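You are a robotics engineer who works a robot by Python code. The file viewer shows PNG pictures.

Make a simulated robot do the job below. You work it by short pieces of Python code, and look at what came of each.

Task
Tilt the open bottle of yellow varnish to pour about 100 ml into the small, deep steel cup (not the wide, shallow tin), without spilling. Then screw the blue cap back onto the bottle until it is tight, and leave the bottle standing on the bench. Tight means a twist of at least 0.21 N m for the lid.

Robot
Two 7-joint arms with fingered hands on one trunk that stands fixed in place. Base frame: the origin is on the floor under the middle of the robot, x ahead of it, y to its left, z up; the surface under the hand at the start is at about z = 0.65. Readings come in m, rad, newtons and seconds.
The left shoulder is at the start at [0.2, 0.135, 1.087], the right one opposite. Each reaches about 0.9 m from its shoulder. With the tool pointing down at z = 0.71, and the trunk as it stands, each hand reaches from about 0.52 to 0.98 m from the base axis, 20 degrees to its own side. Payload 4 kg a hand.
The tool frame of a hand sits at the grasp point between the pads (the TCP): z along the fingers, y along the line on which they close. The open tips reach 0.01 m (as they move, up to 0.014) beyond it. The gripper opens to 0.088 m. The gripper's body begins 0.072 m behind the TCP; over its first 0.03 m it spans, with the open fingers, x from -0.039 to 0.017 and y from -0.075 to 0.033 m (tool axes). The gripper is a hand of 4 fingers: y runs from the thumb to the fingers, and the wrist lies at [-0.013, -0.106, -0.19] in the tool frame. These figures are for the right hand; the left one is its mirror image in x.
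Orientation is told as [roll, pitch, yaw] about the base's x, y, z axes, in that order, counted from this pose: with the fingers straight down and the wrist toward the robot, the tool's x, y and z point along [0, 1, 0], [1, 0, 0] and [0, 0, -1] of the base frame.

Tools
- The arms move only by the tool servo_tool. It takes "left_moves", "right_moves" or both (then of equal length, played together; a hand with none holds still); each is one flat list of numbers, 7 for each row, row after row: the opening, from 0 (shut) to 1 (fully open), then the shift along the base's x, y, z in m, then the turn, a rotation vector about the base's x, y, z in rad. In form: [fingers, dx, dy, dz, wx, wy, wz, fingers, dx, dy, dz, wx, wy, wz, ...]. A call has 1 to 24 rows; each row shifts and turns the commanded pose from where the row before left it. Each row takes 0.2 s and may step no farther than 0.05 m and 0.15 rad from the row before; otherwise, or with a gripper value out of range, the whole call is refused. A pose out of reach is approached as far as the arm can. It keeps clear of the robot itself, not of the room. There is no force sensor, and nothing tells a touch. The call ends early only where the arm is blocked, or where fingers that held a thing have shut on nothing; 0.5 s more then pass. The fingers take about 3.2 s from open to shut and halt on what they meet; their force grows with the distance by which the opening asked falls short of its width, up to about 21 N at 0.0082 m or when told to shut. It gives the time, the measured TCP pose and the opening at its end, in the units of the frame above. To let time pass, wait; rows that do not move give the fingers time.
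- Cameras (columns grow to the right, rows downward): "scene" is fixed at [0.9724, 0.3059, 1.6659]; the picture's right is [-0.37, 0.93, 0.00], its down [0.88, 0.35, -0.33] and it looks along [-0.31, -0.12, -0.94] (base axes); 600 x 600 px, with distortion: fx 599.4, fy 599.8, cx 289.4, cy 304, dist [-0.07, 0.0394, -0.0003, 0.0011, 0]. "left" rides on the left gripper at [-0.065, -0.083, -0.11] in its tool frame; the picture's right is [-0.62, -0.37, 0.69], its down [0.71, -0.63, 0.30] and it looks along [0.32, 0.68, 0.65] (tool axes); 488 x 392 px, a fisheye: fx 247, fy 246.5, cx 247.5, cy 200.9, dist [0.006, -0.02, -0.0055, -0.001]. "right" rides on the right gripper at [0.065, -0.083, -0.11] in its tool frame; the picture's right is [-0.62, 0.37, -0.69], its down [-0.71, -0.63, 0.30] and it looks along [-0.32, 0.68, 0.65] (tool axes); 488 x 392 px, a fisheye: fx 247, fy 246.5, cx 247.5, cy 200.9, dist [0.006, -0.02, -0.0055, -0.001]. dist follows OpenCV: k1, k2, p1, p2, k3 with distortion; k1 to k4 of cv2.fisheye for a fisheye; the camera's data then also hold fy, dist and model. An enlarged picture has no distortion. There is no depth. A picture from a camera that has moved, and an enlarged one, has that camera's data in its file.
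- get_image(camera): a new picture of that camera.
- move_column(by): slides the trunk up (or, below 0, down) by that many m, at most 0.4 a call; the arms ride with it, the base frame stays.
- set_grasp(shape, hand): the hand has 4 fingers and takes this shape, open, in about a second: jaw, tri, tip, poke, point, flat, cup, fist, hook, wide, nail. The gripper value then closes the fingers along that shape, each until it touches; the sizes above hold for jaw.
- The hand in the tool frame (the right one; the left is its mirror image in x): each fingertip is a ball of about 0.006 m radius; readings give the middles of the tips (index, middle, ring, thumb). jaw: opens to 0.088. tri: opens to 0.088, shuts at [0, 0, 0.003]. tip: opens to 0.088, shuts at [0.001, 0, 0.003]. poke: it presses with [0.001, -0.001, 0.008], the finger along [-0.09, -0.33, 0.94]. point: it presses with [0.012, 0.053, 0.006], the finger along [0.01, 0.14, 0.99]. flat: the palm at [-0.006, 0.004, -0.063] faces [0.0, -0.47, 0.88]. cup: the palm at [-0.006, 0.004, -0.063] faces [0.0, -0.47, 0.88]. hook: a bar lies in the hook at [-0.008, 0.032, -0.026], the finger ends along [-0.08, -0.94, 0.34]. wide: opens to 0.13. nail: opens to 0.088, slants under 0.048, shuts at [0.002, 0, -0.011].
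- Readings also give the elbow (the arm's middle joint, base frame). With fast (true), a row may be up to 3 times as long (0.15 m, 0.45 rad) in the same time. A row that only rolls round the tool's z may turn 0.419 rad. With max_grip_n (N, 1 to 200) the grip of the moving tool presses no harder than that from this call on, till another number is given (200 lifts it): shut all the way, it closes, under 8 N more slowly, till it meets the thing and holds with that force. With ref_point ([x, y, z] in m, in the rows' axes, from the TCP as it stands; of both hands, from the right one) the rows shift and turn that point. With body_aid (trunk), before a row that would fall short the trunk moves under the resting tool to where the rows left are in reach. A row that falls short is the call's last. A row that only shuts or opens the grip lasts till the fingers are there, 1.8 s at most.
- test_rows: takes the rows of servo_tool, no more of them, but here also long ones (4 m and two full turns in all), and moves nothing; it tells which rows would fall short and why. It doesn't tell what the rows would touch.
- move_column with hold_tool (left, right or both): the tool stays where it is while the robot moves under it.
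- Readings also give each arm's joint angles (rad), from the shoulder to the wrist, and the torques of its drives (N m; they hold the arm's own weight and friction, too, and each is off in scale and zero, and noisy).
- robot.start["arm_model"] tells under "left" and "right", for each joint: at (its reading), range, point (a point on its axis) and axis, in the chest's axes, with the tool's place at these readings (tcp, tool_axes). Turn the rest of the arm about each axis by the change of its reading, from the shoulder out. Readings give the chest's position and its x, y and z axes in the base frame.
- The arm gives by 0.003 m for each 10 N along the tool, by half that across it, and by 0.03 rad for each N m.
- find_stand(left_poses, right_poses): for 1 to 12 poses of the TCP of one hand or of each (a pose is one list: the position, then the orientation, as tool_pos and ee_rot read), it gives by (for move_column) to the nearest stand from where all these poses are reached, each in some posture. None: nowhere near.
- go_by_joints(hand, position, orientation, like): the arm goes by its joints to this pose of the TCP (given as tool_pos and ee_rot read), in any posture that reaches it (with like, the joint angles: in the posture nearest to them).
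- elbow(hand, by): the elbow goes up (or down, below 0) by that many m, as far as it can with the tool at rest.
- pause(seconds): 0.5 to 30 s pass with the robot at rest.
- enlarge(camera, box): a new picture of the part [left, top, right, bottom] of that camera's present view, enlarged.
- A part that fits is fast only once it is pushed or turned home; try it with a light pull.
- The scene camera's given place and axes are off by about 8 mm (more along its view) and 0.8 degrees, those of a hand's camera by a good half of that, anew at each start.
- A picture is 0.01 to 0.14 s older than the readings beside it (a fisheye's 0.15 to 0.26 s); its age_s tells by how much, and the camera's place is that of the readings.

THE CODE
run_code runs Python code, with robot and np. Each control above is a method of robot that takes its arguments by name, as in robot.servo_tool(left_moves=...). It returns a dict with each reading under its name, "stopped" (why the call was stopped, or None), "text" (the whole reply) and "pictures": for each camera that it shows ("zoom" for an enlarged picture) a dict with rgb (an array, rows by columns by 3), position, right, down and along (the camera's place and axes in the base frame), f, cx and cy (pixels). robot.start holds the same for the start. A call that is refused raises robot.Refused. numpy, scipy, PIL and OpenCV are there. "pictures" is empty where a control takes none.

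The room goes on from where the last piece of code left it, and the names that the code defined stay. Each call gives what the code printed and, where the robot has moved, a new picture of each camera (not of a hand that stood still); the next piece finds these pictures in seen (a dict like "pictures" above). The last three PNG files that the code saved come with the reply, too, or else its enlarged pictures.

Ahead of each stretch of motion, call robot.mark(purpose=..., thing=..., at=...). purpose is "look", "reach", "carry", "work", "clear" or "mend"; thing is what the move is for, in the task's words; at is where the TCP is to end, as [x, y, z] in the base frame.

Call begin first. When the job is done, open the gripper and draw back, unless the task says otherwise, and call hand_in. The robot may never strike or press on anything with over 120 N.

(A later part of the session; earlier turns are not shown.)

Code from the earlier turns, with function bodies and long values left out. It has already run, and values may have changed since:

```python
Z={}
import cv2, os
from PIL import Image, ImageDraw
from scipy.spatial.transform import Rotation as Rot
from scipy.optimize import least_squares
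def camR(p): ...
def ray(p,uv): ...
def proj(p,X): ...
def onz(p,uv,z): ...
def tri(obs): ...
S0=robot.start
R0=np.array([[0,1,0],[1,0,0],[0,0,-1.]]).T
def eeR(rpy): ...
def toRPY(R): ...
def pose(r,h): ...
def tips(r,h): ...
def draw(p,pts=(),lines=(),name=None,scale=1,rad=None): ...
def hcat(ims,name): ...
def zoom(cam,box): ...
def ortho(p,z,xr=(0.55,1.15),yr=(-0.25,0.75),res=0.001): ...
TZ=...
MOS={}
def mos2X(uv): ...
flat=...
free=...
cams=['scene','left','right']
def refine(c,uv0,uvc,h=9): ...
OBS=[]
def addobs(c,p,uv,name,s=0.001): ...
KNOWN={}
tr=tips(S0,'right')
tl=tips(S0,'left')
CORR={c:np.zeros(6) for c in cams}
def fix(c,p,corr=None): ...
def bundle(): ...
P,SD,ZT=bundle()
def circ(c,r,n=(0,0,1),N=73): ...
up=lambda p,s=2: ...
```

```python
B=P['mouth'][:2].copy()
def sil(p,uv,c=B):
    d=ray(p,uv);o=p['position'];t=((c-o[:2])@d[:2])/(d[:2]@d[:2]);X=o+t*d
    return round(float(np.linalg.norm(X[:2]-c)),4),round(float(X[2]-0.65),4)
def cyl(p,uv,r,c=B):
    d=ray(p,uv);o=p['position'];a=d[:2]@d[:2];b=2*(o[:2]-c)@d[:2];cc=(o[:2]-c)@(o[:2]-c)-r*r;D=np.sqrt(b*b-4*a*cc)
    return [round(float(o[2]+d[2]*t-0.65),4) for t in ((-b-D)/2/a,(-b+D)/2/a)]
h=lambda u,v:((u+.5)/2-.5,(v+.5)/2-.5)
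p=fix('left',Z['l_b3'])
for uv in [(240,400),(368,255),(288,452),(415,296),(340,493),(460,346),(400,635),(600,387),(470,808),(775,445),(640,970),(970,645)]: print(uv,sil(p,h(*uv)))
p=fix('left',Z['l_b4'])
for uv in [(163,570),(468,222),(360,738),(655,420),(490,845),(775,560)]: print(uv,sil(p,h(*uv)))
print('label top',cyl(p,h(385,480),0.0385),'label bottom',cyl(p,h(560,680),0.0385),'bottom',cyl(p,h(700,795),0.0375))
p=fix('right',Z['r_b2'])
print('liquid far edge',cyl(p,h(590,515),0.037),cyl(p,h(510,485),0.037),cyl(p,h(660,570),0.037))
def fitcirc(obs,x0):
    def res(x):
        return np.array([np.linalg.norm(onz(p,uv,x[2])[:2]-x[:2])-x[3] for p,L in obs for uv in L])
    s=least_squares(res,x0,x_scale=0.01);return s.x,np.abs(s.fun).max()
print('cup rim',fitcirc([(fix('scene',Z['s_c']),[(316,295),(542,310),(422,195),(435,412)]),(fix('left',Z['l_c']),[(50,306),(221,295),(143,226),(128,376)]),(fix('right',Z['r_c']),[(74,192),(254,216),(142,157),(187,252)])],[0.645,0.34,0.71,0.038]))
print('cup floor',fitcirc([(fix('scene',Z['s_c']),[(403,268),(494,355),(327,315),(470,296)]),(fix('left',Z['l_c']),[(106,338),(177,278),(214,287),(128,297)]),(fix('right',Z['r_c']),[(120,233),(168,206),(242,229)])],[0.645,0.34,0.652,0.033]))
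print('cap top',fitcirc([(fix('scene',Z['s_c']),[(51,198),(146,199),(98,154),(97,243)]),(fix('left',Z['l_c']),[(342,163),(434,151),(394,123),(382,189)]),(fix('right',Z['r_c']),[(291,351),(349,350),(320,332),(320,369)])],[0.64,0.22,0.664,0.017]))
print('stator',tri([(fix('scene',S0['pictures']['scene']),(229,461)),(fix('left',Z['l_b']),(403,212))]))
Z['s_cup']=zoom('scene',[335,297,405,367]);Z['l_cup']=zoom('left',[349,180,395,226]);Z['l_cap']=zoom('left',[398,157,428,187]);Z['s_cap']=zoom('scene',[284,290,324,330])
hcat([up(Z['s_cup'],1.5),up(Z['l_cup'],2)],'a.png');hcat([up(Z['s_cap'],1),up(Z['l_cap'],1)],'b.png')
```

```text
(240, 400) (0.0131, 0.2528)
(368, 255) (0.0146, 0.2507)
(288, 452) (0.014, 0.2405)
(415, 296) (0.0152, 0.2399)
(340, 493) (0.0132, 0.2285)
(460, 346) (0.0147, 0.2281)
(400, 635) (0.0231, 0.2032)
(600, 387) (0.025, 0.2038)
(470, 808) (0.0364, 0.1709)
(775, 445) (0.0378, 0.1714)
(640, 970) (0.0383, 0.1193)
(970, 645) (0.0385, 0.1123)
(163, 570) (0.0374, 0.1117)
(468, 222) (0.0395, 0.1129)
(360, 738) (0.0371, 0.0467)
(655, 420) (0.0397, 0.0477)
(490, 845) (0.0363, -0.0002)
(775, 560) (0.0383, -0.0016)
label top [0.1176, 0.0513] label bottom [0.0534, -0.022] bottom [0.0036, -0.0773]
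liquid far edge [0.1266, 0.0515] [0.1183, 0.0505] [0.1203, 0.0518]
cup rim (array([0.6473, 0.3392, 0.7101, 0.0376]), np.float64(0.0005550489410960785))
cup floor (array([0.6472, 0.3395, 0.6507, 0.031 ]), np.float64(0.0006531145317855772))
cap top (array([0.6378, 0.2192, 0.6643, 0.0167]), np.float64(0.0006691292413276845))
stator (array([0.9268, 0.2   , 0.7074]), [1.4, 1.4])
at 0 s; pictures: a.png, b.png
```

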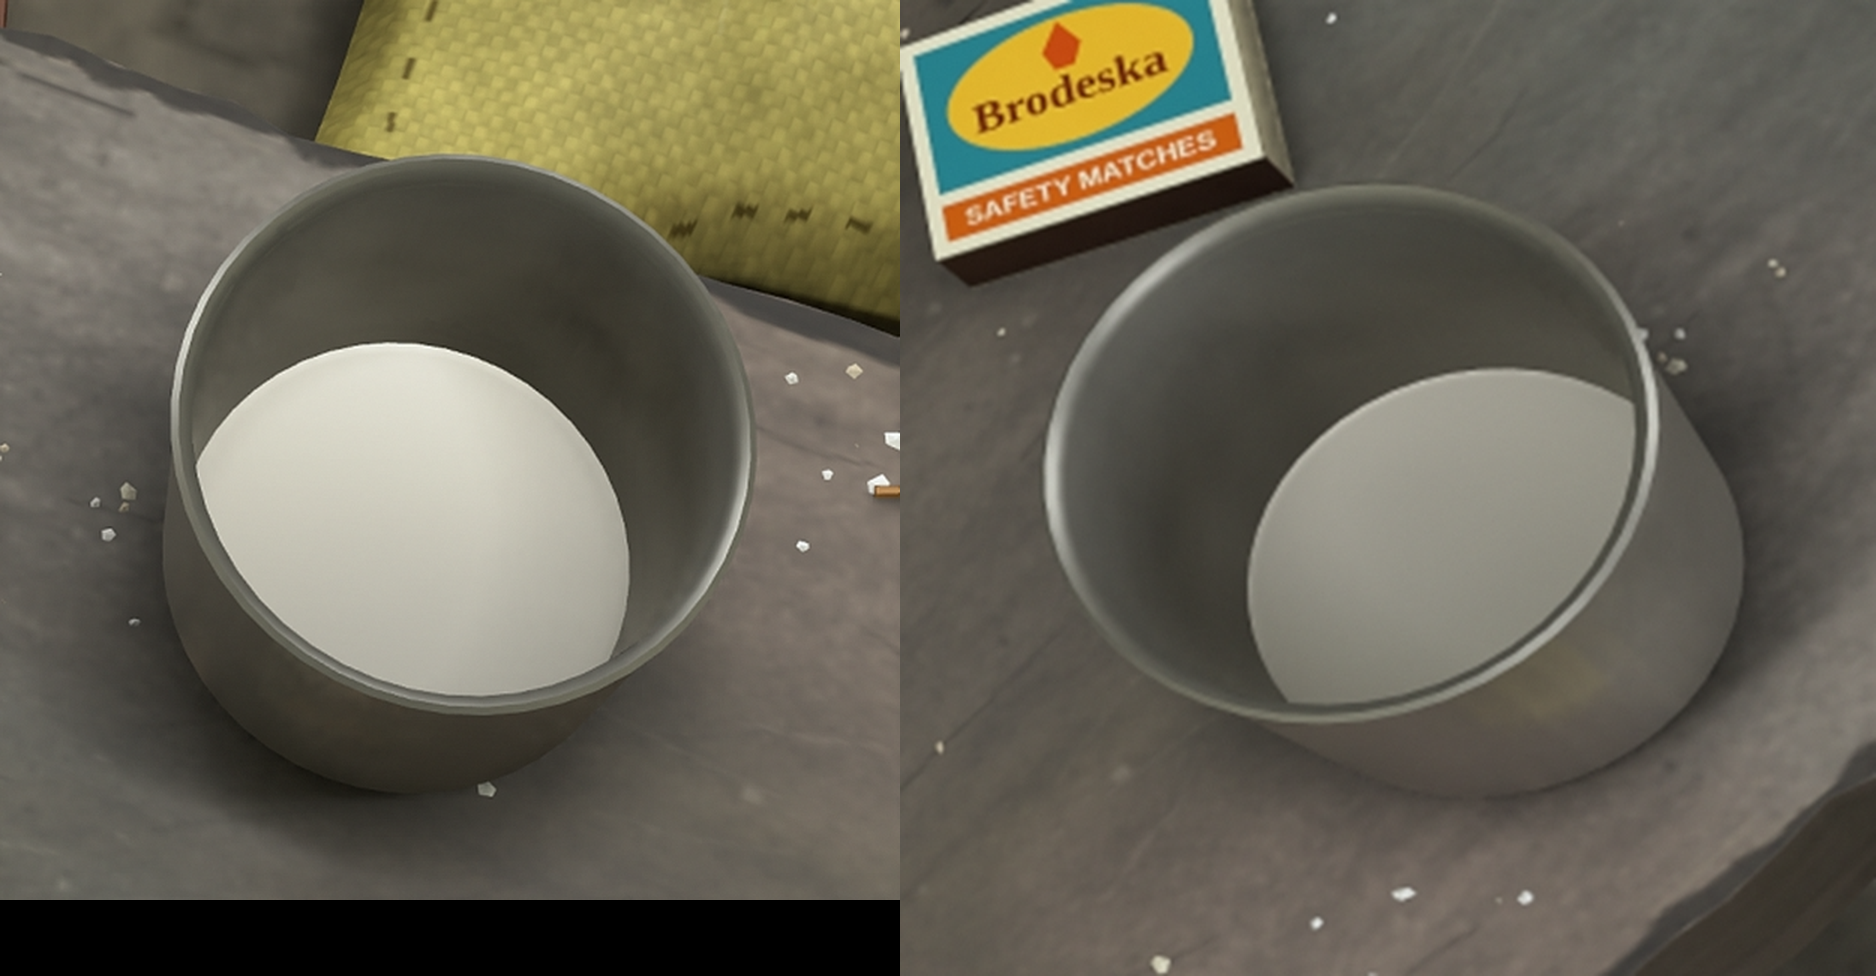

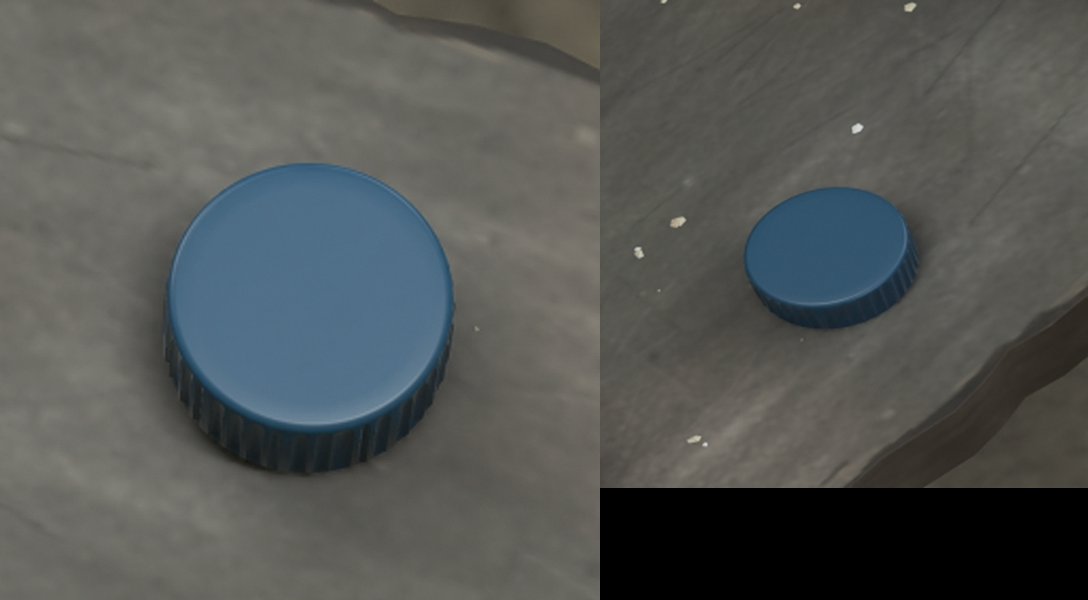

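```python
def enh(p,s=2,sig=25,g=5):
    a=np.asarray(p['rgb']).astype(np.float32); a=cv2.GaussianBlur(a,(0,0),1.0); b=cv2.GaussianBlur(a,(0,0),sig)
    o=np.clip(128+(a-b)*g,0,255).astype(np.uint8); return Image.fromarray(o).resize((o.shape[1]*s,o.shape[0]*s),Image.LANCZOS)
def st(p,lo,hi,s=2,ch=0):
    a=cv2.GaussianBlur(np.asarray(p['rgb']).astype(np.float32),(0,0),0.8)[...,ch]
    o=np.clip((a-lo)/(hi-lo)*255,0,255).astype(np.uint8); return Image.fromarray(o).convert('RGB').resize((o.shape[1]*s,o.shape[0]*s),Image.LANCZOS)
hcat([st(Z['l_b4'],115,175),st(Z['r_b2'],150,215)],'a.png')
p=fix('right',Z['r_b2']);print(cyl(p,h(500,272),0.037),cyl(p,h(700,335),0.037), 'label top far',cyl(p,h(500,335),0.0385),'label bottom near',cyl(p,h(510,725),0.0385))
p=fix('left',Z['l_b4']);print(cyl(p,h(370,180),0.037),cyl(p,h(420,177),0.037))
```

```text
[0.1559, 0.1225] [0.1862, 0.1212] label top far [0.1481, 0.0988] label bottom near [0.0539, -0.0369]
code8:7: RuntimeWarning: invalid value encountered in sqrt
  d=ray(p,uv);o=p['position'];a=d[:2]@d[:2];b=2*(o[:2]-c)@d[:2];cc=(o[:2]-c)@(o[:2]-c)-r*r;D=np.sqrt(b*b-4*a*cc)
[0.1477, 0.1214] [nan, nan]
at 0 s; pictures: a.png
```

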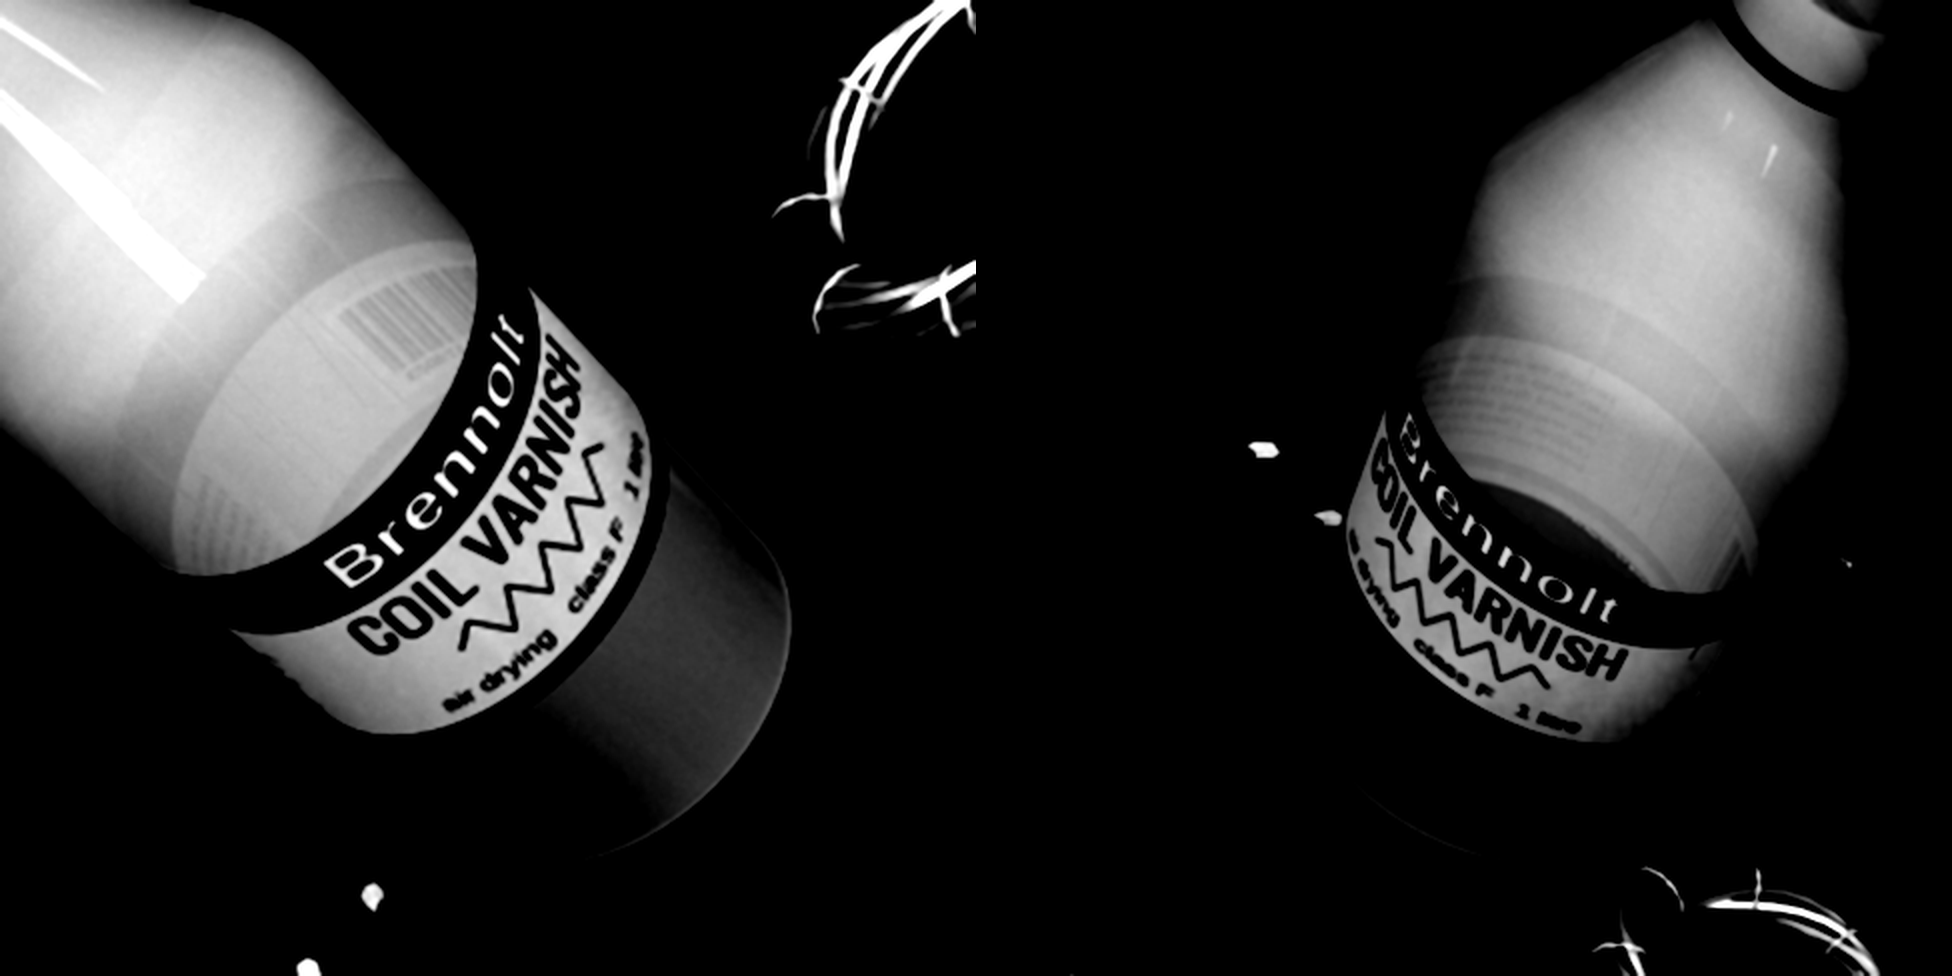

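```python
AM=S0['arm_model']
def fk(hand,q,chest=np.array(S0['chest position'])):
    m=AM[hand];R=np.eye(3);t=np.zeros(3);pts=[];axs=[]
    for i in range(7):
        a=np.array(m['axis'][i]);a/=np.linalg.norm(a);p=np.array(m['point'][i]);pts.append(R@p+t+chest);axs.append(R@a)
        Ri=cv2.Rodrigues(a*(q[i]-m['at'][i]))[0]; t=R@(p-Ri@p)+t;R=R@Ri
    return R@np.array(m['tcp'])+t+chest,R@np.array(m['tool_axes']).T,np.array(pts),np.array(axs)
def rv(R): return Rot.from_matrix(R).as_rotvec()
def RV(v): return Rot.from_rotvec(v).as_matrix()
rad=np.radians;deg=np.degrees
def Rz(d): return RV([0,0,rad(d)])
def Rside(psi,tilt=0):
    return Rz(psi)@np.array([[0,0,-1],[0,1,0],[1,0,0.]]).T@RV([0,0,-rad(tilt)])
print(Rside(0,90))
def rows_between(ps):
    out=[]
    for (p0,Ra,_),(p1,Rb,g) in zip(ps[:-1],ps[1:]): out+=[float(g)]+[float(x) for x in np.array(p1)-p0]+[float(x) for x in rv(Rb@Ra.T)]
    return out
pL,RL=pose(S0,'left');pR,RR_=pose(S0,'right')
CUP=np.array([0.6473,0.3393,0.710]);CAP=np.array([0.6378,0.2192,0.6643])
for psi0,psi1 in [(-20,-20),(0,0),(0,35)]:
    m=-Rside(psi1,90)[:,0]; tp=CUP-0.14*m+[0,0,0.045]
    ps=[(pL,RL,1),(np.r_[B,0.79]-0.1*Rside(psi0)[:,2],Rside(psi0),1),(np.r_[B,0.775],Rside(psi0),1),(tp+[0,0,0.06],Rside(psi1),1),(tp,Rside(psi1,100),1)]
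    r=robot.test_rows(left_moves=rows_between(ps));print(psi0,psi1,r)
```

```text
[[ 0.  0.  1.]
 [-1.  0.  0.]
 [-0. -1.  0.]]
-20 -20 {'stopped': None, 'text': 'every row is in reach\nleft fingertips at the last pose, as now bent (base frame): [[0.6, 0.205, 0.707], [0.596, 0.191, 0.708], [0.589, 0.179, 0.711], [0.604, 0.216, 0.805]]', 'every row is in reach': '', 'left fingertips at the last pose, as now bent (base frame)': [[0.6, 0.205, 0.707], [0.596, 0.191, 0.708], [0.589, 0.179, 0.711], [0.604, 0.216, 0.805]], 'pictures': {}}
0 0 {'stopped': None, 'text': 'every row is in reach\nleft fingertips at the last pose, as now bent (base frame): [[0.649, 0.196, 0.707], [0.65, 0.182, 0.708], [0.647, 0.169, 0.711], [0.649, 0.209, 0.805]]', 'every row is in reach': '', 'left fingertips at the last pose, as now bent (base frame)': [[0.649, 0.196, 0.707], [0.65, 0.182, 0.708], [0.647, 0.169, 0.711], [0.649, 0.209, 0.805]], 'pictures': {}}
0 35 {'stopped': None, 'text': 'every row is in reach\nleft fingertips at the last pose, as now bent (base frame): [[0.731, 0.223, 0.707], [0.74, 0.213, 0.708], [0.746, 0.2, 0.711], [0.724, 0.233, 0.805]]', 'every row is in reach': '', 'left fingertips at the last pose, as now bent (base frame)': [[0.731, 0.223, 0.707], [0.74, 0.213, 0.708], [0.746, 0.2, 0.711], [0.724, 0.233, 0.805]], 'pictures': {}}
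at 0 s; pictures: scene
```

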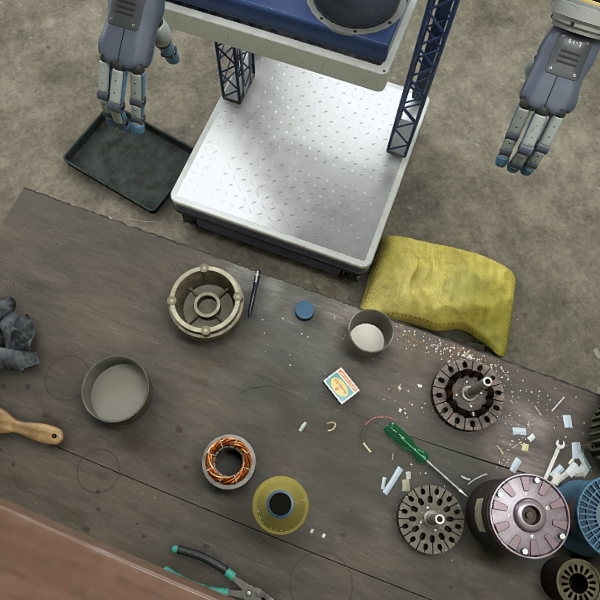

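```python
def ik(hand,q,p,R,chest=np.array(S0['chest position']),it=8):
    q=np.array(q,float);rg=np.array(AM[hand]['range'])
    for _ in range(it):
        pp,RR,pts,axs=fk(hand,q,chest);e=np.r_[p-pp,0.3*rv(R@RR.T)]
        J=np.r_[np.cross(axs,pp-pts).T,0.3*axs.T]
        q=np.clip(q+J.T@np.linalg.solve(J@J.T+1e-5*np.eye(6),e),rg[:,0],rg[:,1])
    return q,np.linalg.norm(e),pts
def sim(hand,q,ps,n=20):
    for (p0,Ra,_),(p1,Rb,_) in zip(ps[:-1],ps[1:]):
        w=rv(Rb@Ra.T);mn=9
        for s in np.linspace(0,1,n+1)[1:]:
            q,e,pts=ik(hand,q,p0+(p1-p0)*s,RV(w*s)@Ra);mn=min(mn,abs(q[5]))
        print(' q',q.round(2),'err %.4f'%e,'elbow',pts[3].round(2),'wrist',pts[5].round(2),'min|q6| %.2f'%mn)
    return q
for psi0,psi1 in [(-20,-20),(0,0),(0,35)]:
    m=-Rside(psi1,90)[:,0]; tp=CUP-0.14*m+[0,0,0.045]
    ps=[(pL,RL,1),(np.r_[B,0.79]-0.1*Rside(psi0)[:,2],Rside(psi0),1),(np.r_[B,0.775],Rside(psi0),1),(tp+[0,0,0.06],Rside(psi1),1),(tp,Rside(psi1,100),1)]
    print(psi0,psi1);sim('left',S0['left_joint angles'],ps)
def Rdown(yaw): return Rz(yaw)@R0
for spot in [(0.68,0.21),(0.74,0.19),(0.79,0.15)]:
    for sg in (1,-1):
        ps=[(pR,RR_,1)]+[(np.r_[spot,0.90],Rdown(30+sg*15*k),1) for k in range(0,13)]
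        r=robot.test_rows(right_moves=rows_between(ps));print(spot,sg,r['text'][:420])
```

```text
-20 -20
 q [ 0.69  1.58  0.48  1.38  2.77  1.22 -1.95] err 0.0000 elbow [0.49 0.35 1.05] wrist [0.65 0.3  0.78] min|q6| 0.71
 q [ 0.47  1.76  0.54  0.86  2.84  0.95 -1.94] err 0.0000 elbow [0.52 0.28 0.99] wrist [0.75 0.27 0.76] min|q6| 0.95
 q [ 0.87  1.65  0.4   2.32  2.51  2.01 -2.37] err 0.0159 elbow [0.44 0.4  1.03] wrist [0.38 0.17 0.8 ] min|q6| 1.03
 q [ 1.44  1.59  0.74  2.3   2.79  0.48 -1.31] err 0.0000 elbow [0.27 0.49 1.05] wrist [0.42 0.28 0.86] min|q6| 0.48
0 0
 q [ 0.76  1.83  0.95  1.41  2.86  1.47 -2.5 ] err 0.0003 elbow [0.47 0.35 0.97] wrist [0.67 0.2  0.78] min|q6| 0.67
 q [ 0.47  1.95  1.1   0.76  2.86  1.11 -2.47] err 0.0001 elbow [0.51 0.25 0.94] wrist [0.77 0.2  0.76] min|q6| 1.11
 q [ 1.04  2.03  0.85  2.16  2.46  2.01 -2.87] err 0.0123 elbow [0.38 0.39 0.91] wrist [0.46 0.09 0.8 ] min|q6| 1.19
 q [ 1.24  1.69  0.81  2.3   2.86  0.97 -1.21] err 0.0467 elbow [0.34 0.46 1.02] wrist [0.46 0.2  0.86] min|q6| 0.97
0 35
 q [ 0.76  1.83  0.95  1.41  2.86  1.47 -2.5 ] err 0.0003 elbow [0.47 0.35 0.97] wrist [0.67 0.2  0.78] min|q6| 0.67
 q [ 0.47  1.95  1.1   0.76  2.86  1.11 -2.47] err 0.0001 elbow [0.51 0.25 0.94] wrist [0.77 0.2  0.76] min|q6| 1.11
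 q [ 0.67  2.06  1.39  1.63  2.56  2.01 -3.  ] err 0.1496 elbow [0.47 0.3  0.91] wrist [0.66 0.04 0.85] min|q6| 1.19
 q [ 1.08  2.06  1.3   2.04  2.86  1.55 -1.45] err 0.1563 elbow [0.38 0.39 0.91] wrist [0.57 0.14 0.89] min|q6| 1.55
(0.68, 0.21) 1 right hand would fall short: row 12, 13 (row 12: joint 6 at its end (1 is at the shoulder); short by 0.001 m and 0.262 rad; no clear posture reaches the last pose from here; it does with the tool turned by [0.262, -0.454, 0.0] rad about the base axes; with body_aid the robot looks for a place from which the rows are in reach)
right fingertips at the last pose, as now bent (base frame): [[0.639, 0.18, 0.899], [0.631, 
(0.68, 0.21) -1 right hand would fall short: row 12, 13 (row 12: joint 6 at its end (1 is at the shoulder); short by 0.001 m and 0.244 rad; no clear posture reaches the last pose from here; it does with the tool turned by [0.262, -0.454, 0.0] rad about the base axes; with body_aid the robot looks for a place from which the rows are in reach)
right fingertips at the last pose, as now bent (base frame): [[0.639, 0.18, 0.899], [0.631, 
(0.74, 0.19) 1 right hand would fall short: row 9, 10, 11, 12, 13 (row 9: the arm is stretched; short by 0.002 m and 0.14 rad; no clear posture reaches the last pose from here; it does with the tool turned by [0.262, -0.454, 0.0] rad about the base axes; with body_aid the robot looks for a place from which the rows are in reach)
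right fingertips at the last pose, as now bent (base frame): [[0.699, 0.16, 0.899], [0.691, 0.172, 0.898
(0.74, 0.19) -1 right hand would fall short: row 10, 11, 12, 13 (row 10: the arm is stretched; short by 0.002 m and 0.209 rad; no clear posture reaches the last pose from here; it does with the tool turned by [0.262, -0.454, 0.0] rad about the base axes; with body_aid the robot looks for a place from which the rows are in reach)
right fingertips at the last pose, as now bent (base frame): [[0.699, 0.16, 0.899], [0.691, 0.172, 0.898]
(0.79, 0.15) 1 right hand would fall short: row 8, 9, 10, 11, 12, 13 (row 8: the arm is stretched; short by 0.001 m and 0.244 rad; no clear posture reaches the last pose from here; with body_aid the robot looks for a place from which the rows are in reach)
right fingertips at the last pose, as now bent (base frame): [[0.749, 0.12, 0.899], [0.741, 0.132, 0.898], [0.734, 0.144, 0.901], [0.832, 0.174, 0.899]]
(0.79, 0.15) -1 right hand would fall short: row 9, 10, 11, 12, 13 (row 9: the arm is stretched; short by 0.002 m and 0.105 rad; no clear posture reaches the last pose from here; with body_aid the robot looks for a place from which the rows are in reach)
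right fingertips at the last pose, as now bent (base frame): [[0.749, 0.12, 0.899], [0.741, 0.132, 0.898], [0.734, 0.144, 0.901], [0.832, 0.174, 0.899]]
at 0 s; pictures: scene
```

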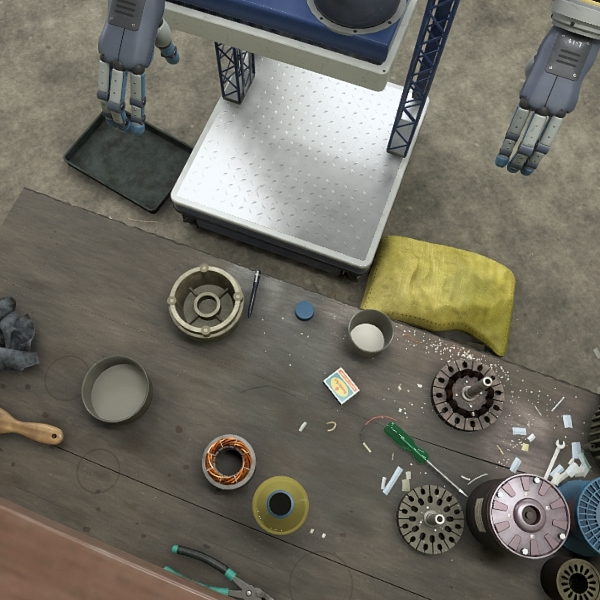

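```python
from scipy.interpolate import CubicSpline, PchipInterpolator
from scipy.spatial.transform import RotationSpline
LAST=dict(S0)
def upd(r):
    LAST.update({k:v for k,v in r.items() if k!='pictures'}); return r
def show(hands=('left','right')):
    print('t',LAST['t'],'stopped',LAST['stopped'],'chest',LAST['chest position'])
    for hh in hands:
        print(hh,LAST[hh+'_tool_pos'],LAST[hh+'_ee_rot'],'open',LAST[hh+'_opening'],'\n  tips',LAST[hh+'_fingertips'],'\n  q',LAST[hh+'_joint angles'],'tau',LAST[hh+'_joint torques'],'elbow',LAST[hh+'_elbow'])
def ease(n,a=0.3,b=0.35):
    t=(np.arange(n)+0.5)/n; v=np.minimum(1,np.minimum(t/a if a else 1,(1-t)/b if b else 1)); v=np.sin(v*np.pi/2)*np.ones(n); return np.r_[0,np.cumsum(v)/v.sum()]
def path(wps,n,knots=None,a=0.3,b=0.35):
    Pp=np.array([w[0] for w in wps]);Rs=Rot.from_matrix([w[1] for w in wps]);G=[w[2] for w in wps]
    if knots is None:
        d=[max(np.linalg.norm(Pp[i+1]-Pp[i]),np.linalg.norm((Rs[i+1]*Rs[i].inv()).as_rotvec())/3,1e-6) for i in range(len(wps)-1)];knots=np.r_[0,np.cumsum(d)]/sum(d)
    s=np.clip(ease(n,a,b),0,1);pp=PchipInterpolator(knots,Pp)(s);gg=np.clip(np.interp(s,knots,G),0,1);rr=RotationSpline(knots,Rs)(s).as_matrix()
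    return list(zip(pp,rr,gg))
def chk(rows):
    a=np.array(rows).reshape(-1,7);return len(a),np.linalg.norm(a[:,1:4],axis=1).max().round(4),np.linalg.norm(a[:,4:],axis=1).max().round(4)
tgt=np.array([CAP[0],CAP[1],0.715])
rows=rows_between(path([(pR,RR_,1),(tgt+[-0.003,-0.02,0.08],Rdown(68),0.62),(tgt,Rdown(75),0.62)],14));print(chk(rows),robot.test_rows(right_moves=rows)['text'])
robot.mark(purpose='reach',thing='blue cap',at=[float(CAP[0]),float(CAP[1]),0.662])
upd(robot.set_grasp(shape='tri',hand='right'));show(['right'])
upd(robot.servo_tool(right_moves=rows));show()
```

```text
(14, np.float64(0.0427), np.float64(0.1524)) every row is in reach
right fingertips at the last pose, as now bent (base frame): [[0.644, 0.267, 0.714], [0.658, 0.264, 0.713], [0.671, 0.261, 0.716], [0.623, 0.17, 0.715]]
t 0.9 stopped None chest [0.2012, -0.0007, 1.0868]
right [0.6135, 0.0151, 1.1221] [0.0, 0.002, -0.001] open 0.0867 
  tips [[0.0068, 0.0495, 0.0024], [-0.0071, 0.05, 0.0026], [-0.0213, -0.0068, -0.0439], [-0.0003, -0.0494, 0.0011]] 
  q [-0.529, 0.017, -0.11, 2.1, -0.546, 0.487, 0.836] tau [0.78, -7.24, -0.22, -6.23, -0.1, -0.3, -0.01] elbow [0.2397, -0.1194, 1.4479]
Traceback (most recent call last):
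  File "code12", line 25, in <module>
    upd(robot.servo_tool(right_moves=rows));show()
        ~~~~~~~~~~~~~~~~^^^^^^^^^^^^^^^^^^
Refused: row 5 steps farther than a row can; nothing moved
at 1 s; pictures: scene
```

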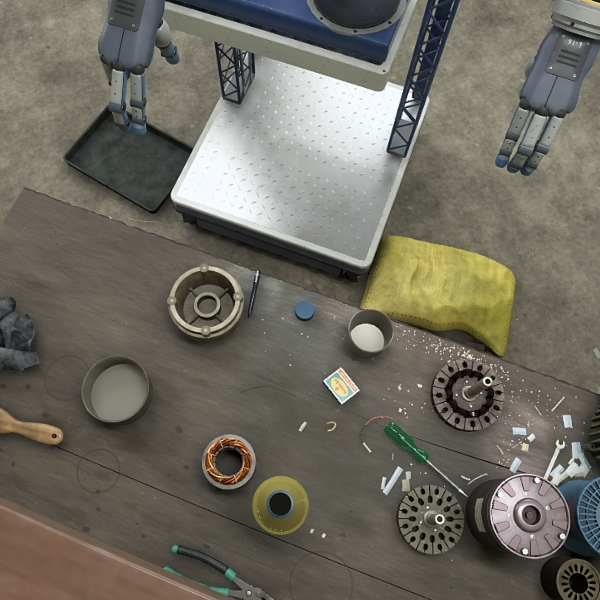

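```python
pR,RR_=pose(LAST,'right')
rows=rows_between(path([(pR,RR_,1),(tgt+[-0.003,-0.02,0.08],Rdown(68),0.6),(tgt,Rdown(75),0.6)],15));print(chk(rows))
upd(robot.servo_tool(right_moves=rows));show()
```

```text
(15, np.float64(0.0399), np.float64(0.1422))
t 5.1 stopped None chest [0.2018, 0.0008, 1.0856]
left [0.4907, 0.4058, 1.099] [-0.001, 0.003, 0.0] open 0.0875 
  tips [[-0.0045, 0.049, 0.0021], [0.0089, 0.0503, 0.0036], [0.0233, 0.0493, -0.0003], [0.0, -0.0501, 0.0011]] 
  q [0.89, 0.054, -0.108, 2.133, 0.834, 0.759, -1.564] tau [-0.11, -7.74, -0.38, -5.41, 0.34, 0.09, 0.02] elbow [0.233, 0.1821, 1.4443]
right [0.6367, 0.2163, 0.715] [0.003, 0.001, 1.311] open 0.0543 
  tips [[0.0065, 0.0327, 0.0039], [-0.0081, 0.032, 0.0026], [-0.0209, -0.005, -0.0458], [0.0, -0.0335, 0.0031]] 
  q [-0.192, 1.241, 0.464, 1.634, -1.131, -0.119, 0.108] tau [0.96, -18.31, 3.37, -2.97, 0.15, -0.32, 0.02] elbow [0.5432, -0.0506, 1.1729]
at 5 s; pictures: scene, right
```

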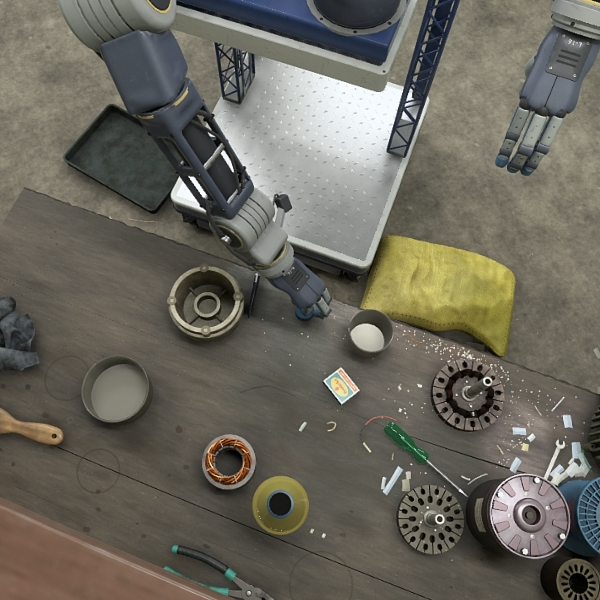

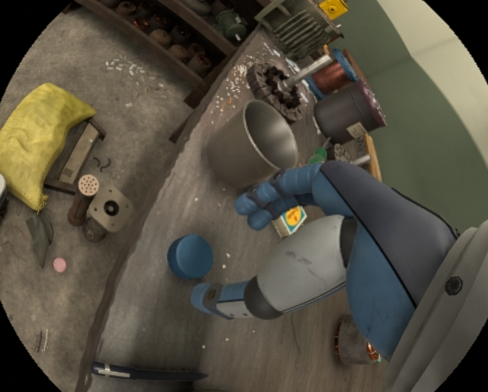

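```python
R1=dict(LAST);Z['r1']=seen['right']
Z['r1_cap']=zoom('right',[155,190,275,310]);Z['r1_cup']=zoom('right',[195,85,310,200]);Z['s1']=zoom('scene',[255,240,355,340])
p=fix('right',Z['r1_cap']);a=draw(p,[P['flat7'],P['flat2']],[circ(CAP,0.0167),circ(CAP-[0,0,0.0145],0.0172)],scale=2)
p=fix('right',Z['r1_cup']);b=draw(p,[],[circ(CUP,0.0376),circ(CUP-[0,0,0.056],0.0365)],scale=2)
hcat([a,b],'a.png');draw(fix('scene',Z['s1']),tips(LAST,'right'),rad=0.006,name='b.png')
```

```text
at 5 s; pictures: a.png, b.png
```

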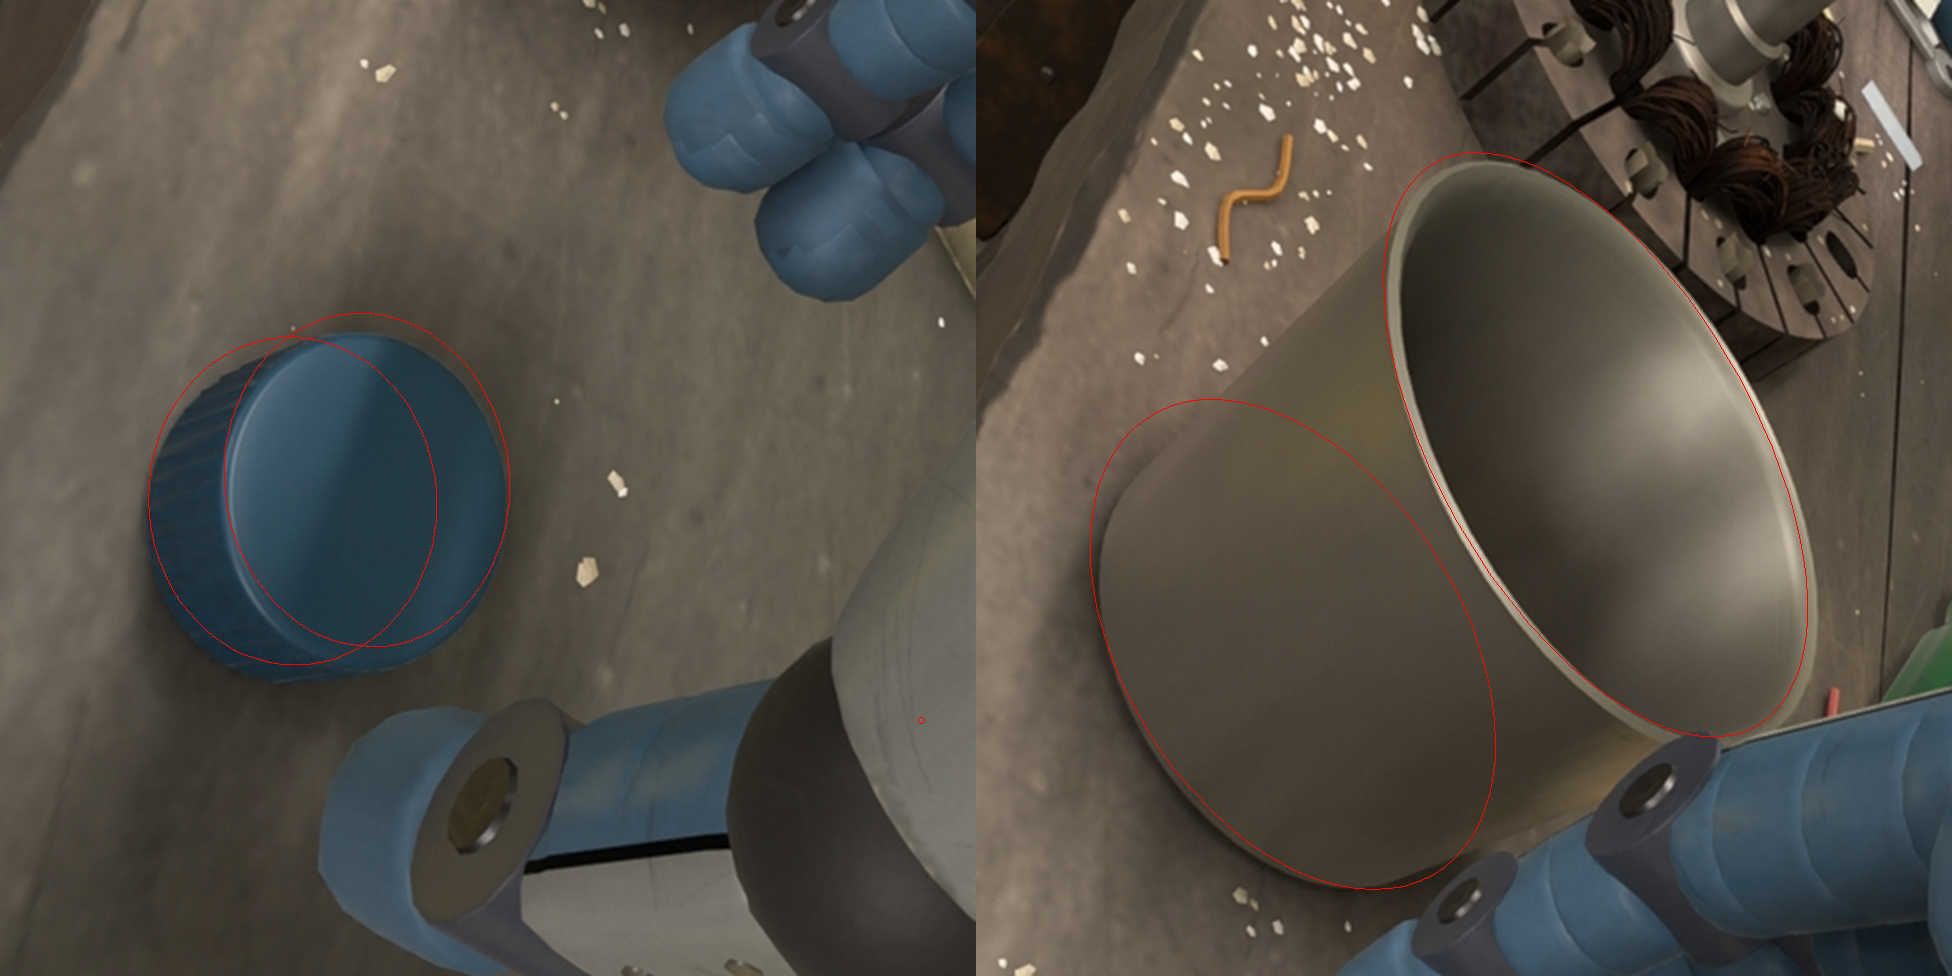

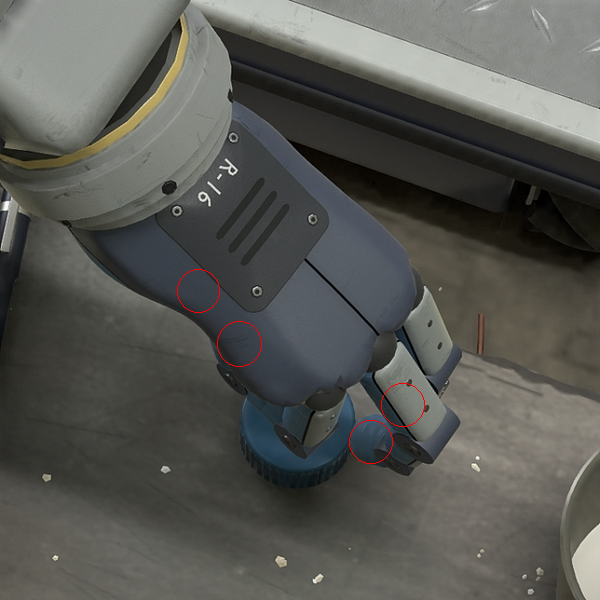

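```python
addobs('right',Z['r1_cap'],h(364,499),'cap',0.002)
for nm,s_,l_,r_ in [('flatA',(84,317),(304,143),(587,572)),('flatB',(115,332),(283,160),(617,484)),('flatC',(246,239),(313,264),(385,73))]:
    addobs('scene',Z['s_c'],s_,nm);addobs('left',Z['l_c'],l_,nm);addobs('right',Z['r1_cap'],h(*r_),nm,0.002)
P,SD,ZT=bundle()
for n in ['cap','mouth','flatA']: print(n,P[n],SD[n])
rimobs=lambda:[(fix('scene',Z['s_c']),[(316,295),(542,310),(422,195),(435,412)]),(fix('left',Z['l_c']),[(50,306),(221,295),(143,226),(128,376)]),(fix('right',Z['r_c']),[(74,192),(254,216),(142,157),(187,252)]),(fix('right',Z['r1_cup']),[h(1386-976,280),h(1480-976,160),h(1818-976,610),h(1500-976,600),h(1690-976,290)])]
print('cup',fitcirc(rimobs(),[0.645,0.34,0.71,0.038]))
print(onz(fix('right',Z['r1_cap']),h(364,499),P['cap'][2]))
```

```text
cost 15.8587324596247 214 {'scene': array([0.0047, 0.0004, 0.003 , 0.0032, 0.0088, 0.0023]), 'left': array([-0.0016, -0.0006, -0.0004,  0.0019, -0.0094,  0.0033]), 'right': array([ 0.002 , -0.0004,  0.005 , -0.0019, -0.0041, -0.0049])} table 0.6493433974533465 0.002242910188800381
cap [0.6389 0.2184 0.6638] [0.0012 0.0012 0.0025]
mouth [0.9615 0.301  0.9015] [0.0019 0.0017 0.0018]
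flatA [0.6773 0.2286 0.6497] [0.0013 0.0013 0.0023]
cup (array([0.6484, 0.3383, 0.7117, 0.0377]), np.float64(0.0014994652895526928))
[0.6387 0.2184 0.6638]
at 5 s; pictures: none, as the robot has not moved
```

```python
CAP=np.array([0.6388,0.2184,0.664]);CUP=np.array([0.6483,0.3385,0.7105]);B=P['mouth'][:2].copy()
p,R=pose(LAST,'right')
rows=rows_between(path([(p,R,0.6),(np.array([CAP[0]-0.0004,CAP[1]-0.0005,0.662]),Rdown(75),0.55)],4));print(chk(rows))
upd(robot.servo_tool(right_moves=rows));show(['right'])
z=zoom('right',[175,180,295,310]);draw(fix('right',z),tips(LAST,'right'),[circ(CAP,0.0167),circ(CAP-[0,0,0.0145],0.0172)],scale=2,rad=0.006,name='a.png')
```

```text
(4, np.float64(0.0169), np.float64(0.0012))
t 6.3 stopped None chest [0.2018, 0.0008, 1.0856]
right [0.6364, 0.2194, 0.6614] [-0.001, -0.002, 1.312] open 0.0498 
  tips [[0.0078, 0.0295, 0.0039], [-0.008, 0.0299, 0.0035], [-0.0213, -0.0062, -0.0469], [-0.0001, -0.0305, 0.003]] 
  q [-0.257, 1.353, 0.384, 1.539, -1.084, -0.194, 0.07] tau [0.63, -18.85, 2.46, -2.83, 0.19, -0.54, -0.05] elbow [0.5406, -0.0293, 1.1311]
at 6 s; pictures: scene, right, a.png
```

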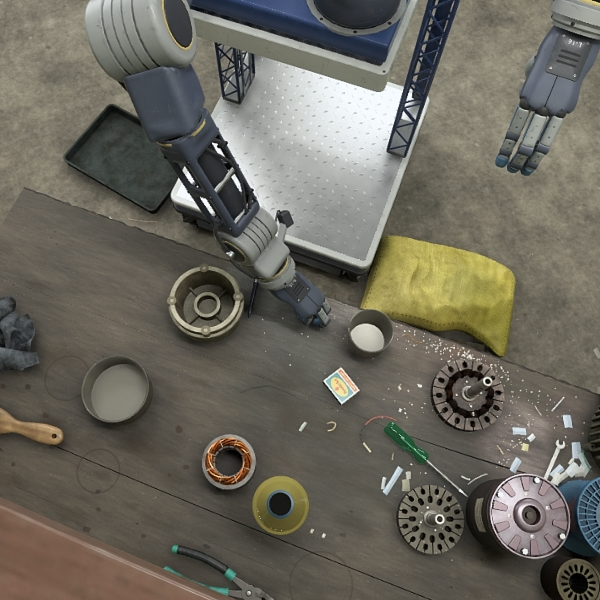

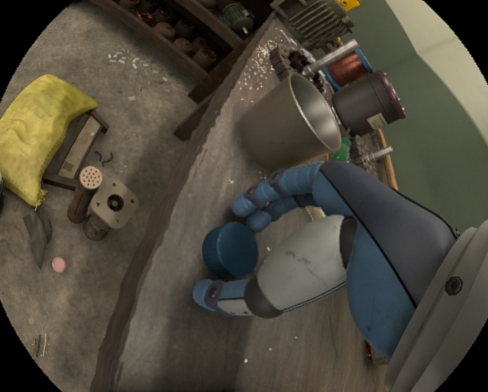

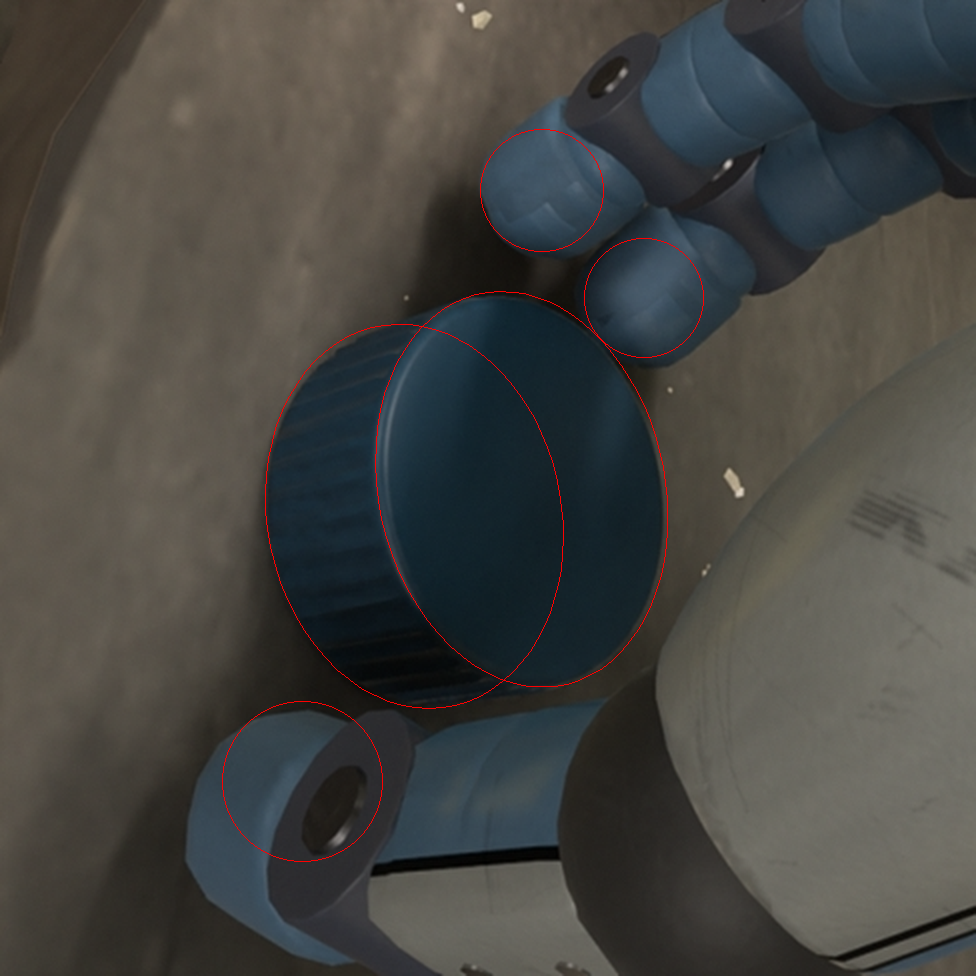

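```python
upd(robot.servo_tool(right_moves=[0.48,0.002,-0.0008,0,0,0,0, 0,0,0,0,0,0,0],max_grip_n=12));show(['right'])
z=zoom('right',[175,180,295,310]);draw(fix('right',z),tips(LAST,'right'),[circ(CAP,0.0167),circ(CAP-[0,0,0.0145],0.0172)],scale=2,rad=0.006,name='a.png')
Z['r_grip']=z;R2=dict(LAST)
```

```text
t 8.2 stopped None chest [0.2018, 0.0008, 1.0856]
right [0.6394, 0.2193, 0.6631] [-0.001, -0.002, 1.312] open 0.0257 
  tips [[0.0077, 0.0184, 0.0025], [-0.0077, 0.0191, 0.0039], [-0.0213, -0.0056, -0.0492], [0.0001, -0.0204, 0.0019]] 
  q [-0.248, 1.353, 0.393, 1.538, -1.094, -0.185, 0.073] tau [1.05, -18.14, 2.77, -2.83, 0.08, -0.45, 0.04] elbow [0.5461, -0.0324, 1.132]
at 8 s; pictures: scene, right, a.png
```

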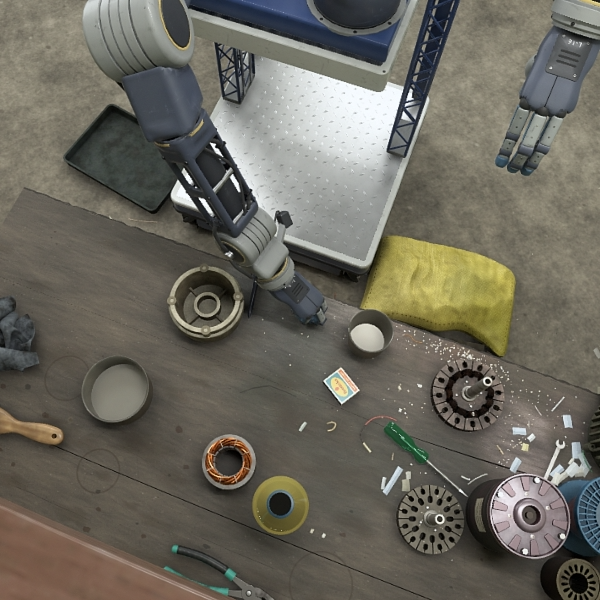

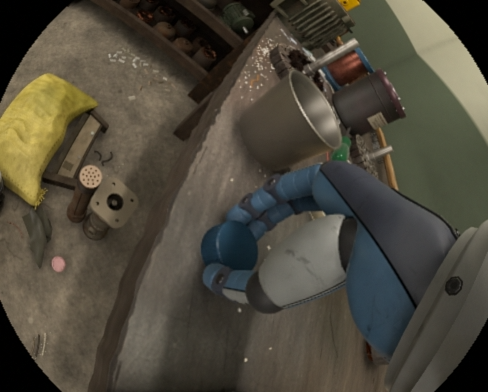

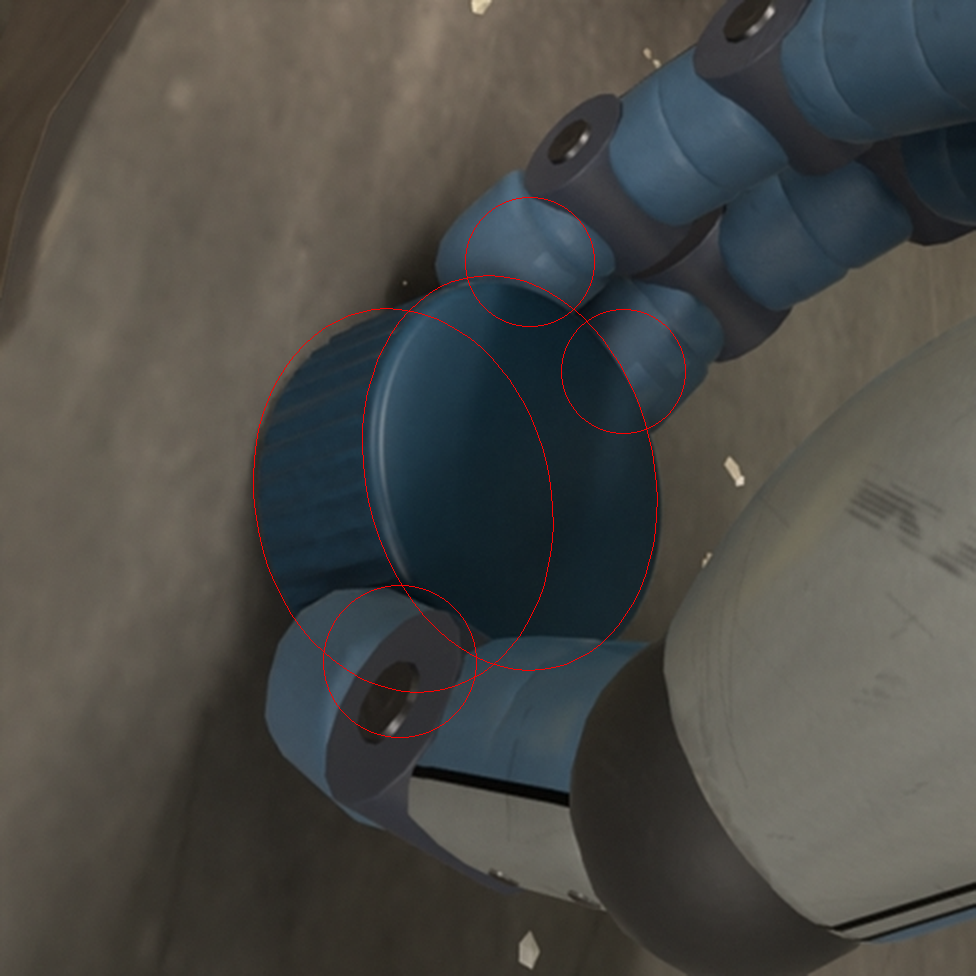

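```python
WAIT=np.array([0.68,-0.10,0.95])
robot.mark(purpose='carry',thing='blue cap',at=[float(x) for x in WAIT])
upd(robot.servo_tool(right_moves=[0,0,0,0.006,0,0,0, 0,0,0,0.012,0,0,0, 0,0,0,0.012,0,0,0]));show(['right'])
z=zoom('right',[175,180,295,310]);Z['r_lift']=z
p2,Rr2=pose(R2,'right');capT=Rr2.T@(CAP+[0.0005,0,0.0007]-p2);print(capT)
p,R=pose(LAST,'right');c=p+R@capT
draw(fix('right',z),[],[circ(c,0.0167),circ(c-[0,0,0.0145],0.0172)],scale=2,rad=0.006,name='a.png')
```

```text
t 9.2 stopped None chest [0.2018, 0.0008, 1.0856]
right [0.6394, 0.2186, 0.6948] [-0.001, -0.002, 1.312] open 0.0257 
  tips [[0.0077, 0.0184, 0.0025], [-0.0077, 0.0191, 0.0039], [-0.0207, -0.0036, -0.0552], [0.0001, -0.0204, 0.0019]] 
  q [-0.222, 1.283, 0.429, 1.593, -1.105, -0.15, 0.086] tau [1.22, -17.82, 3.63, -3.26, 0.04, -0.38, 0.04] elbow [0.543, -0.0413, 1.1542]
[-0.0001 -0.0009 -0.0016]
at 9 s; pictures: scene, right, a.png
```

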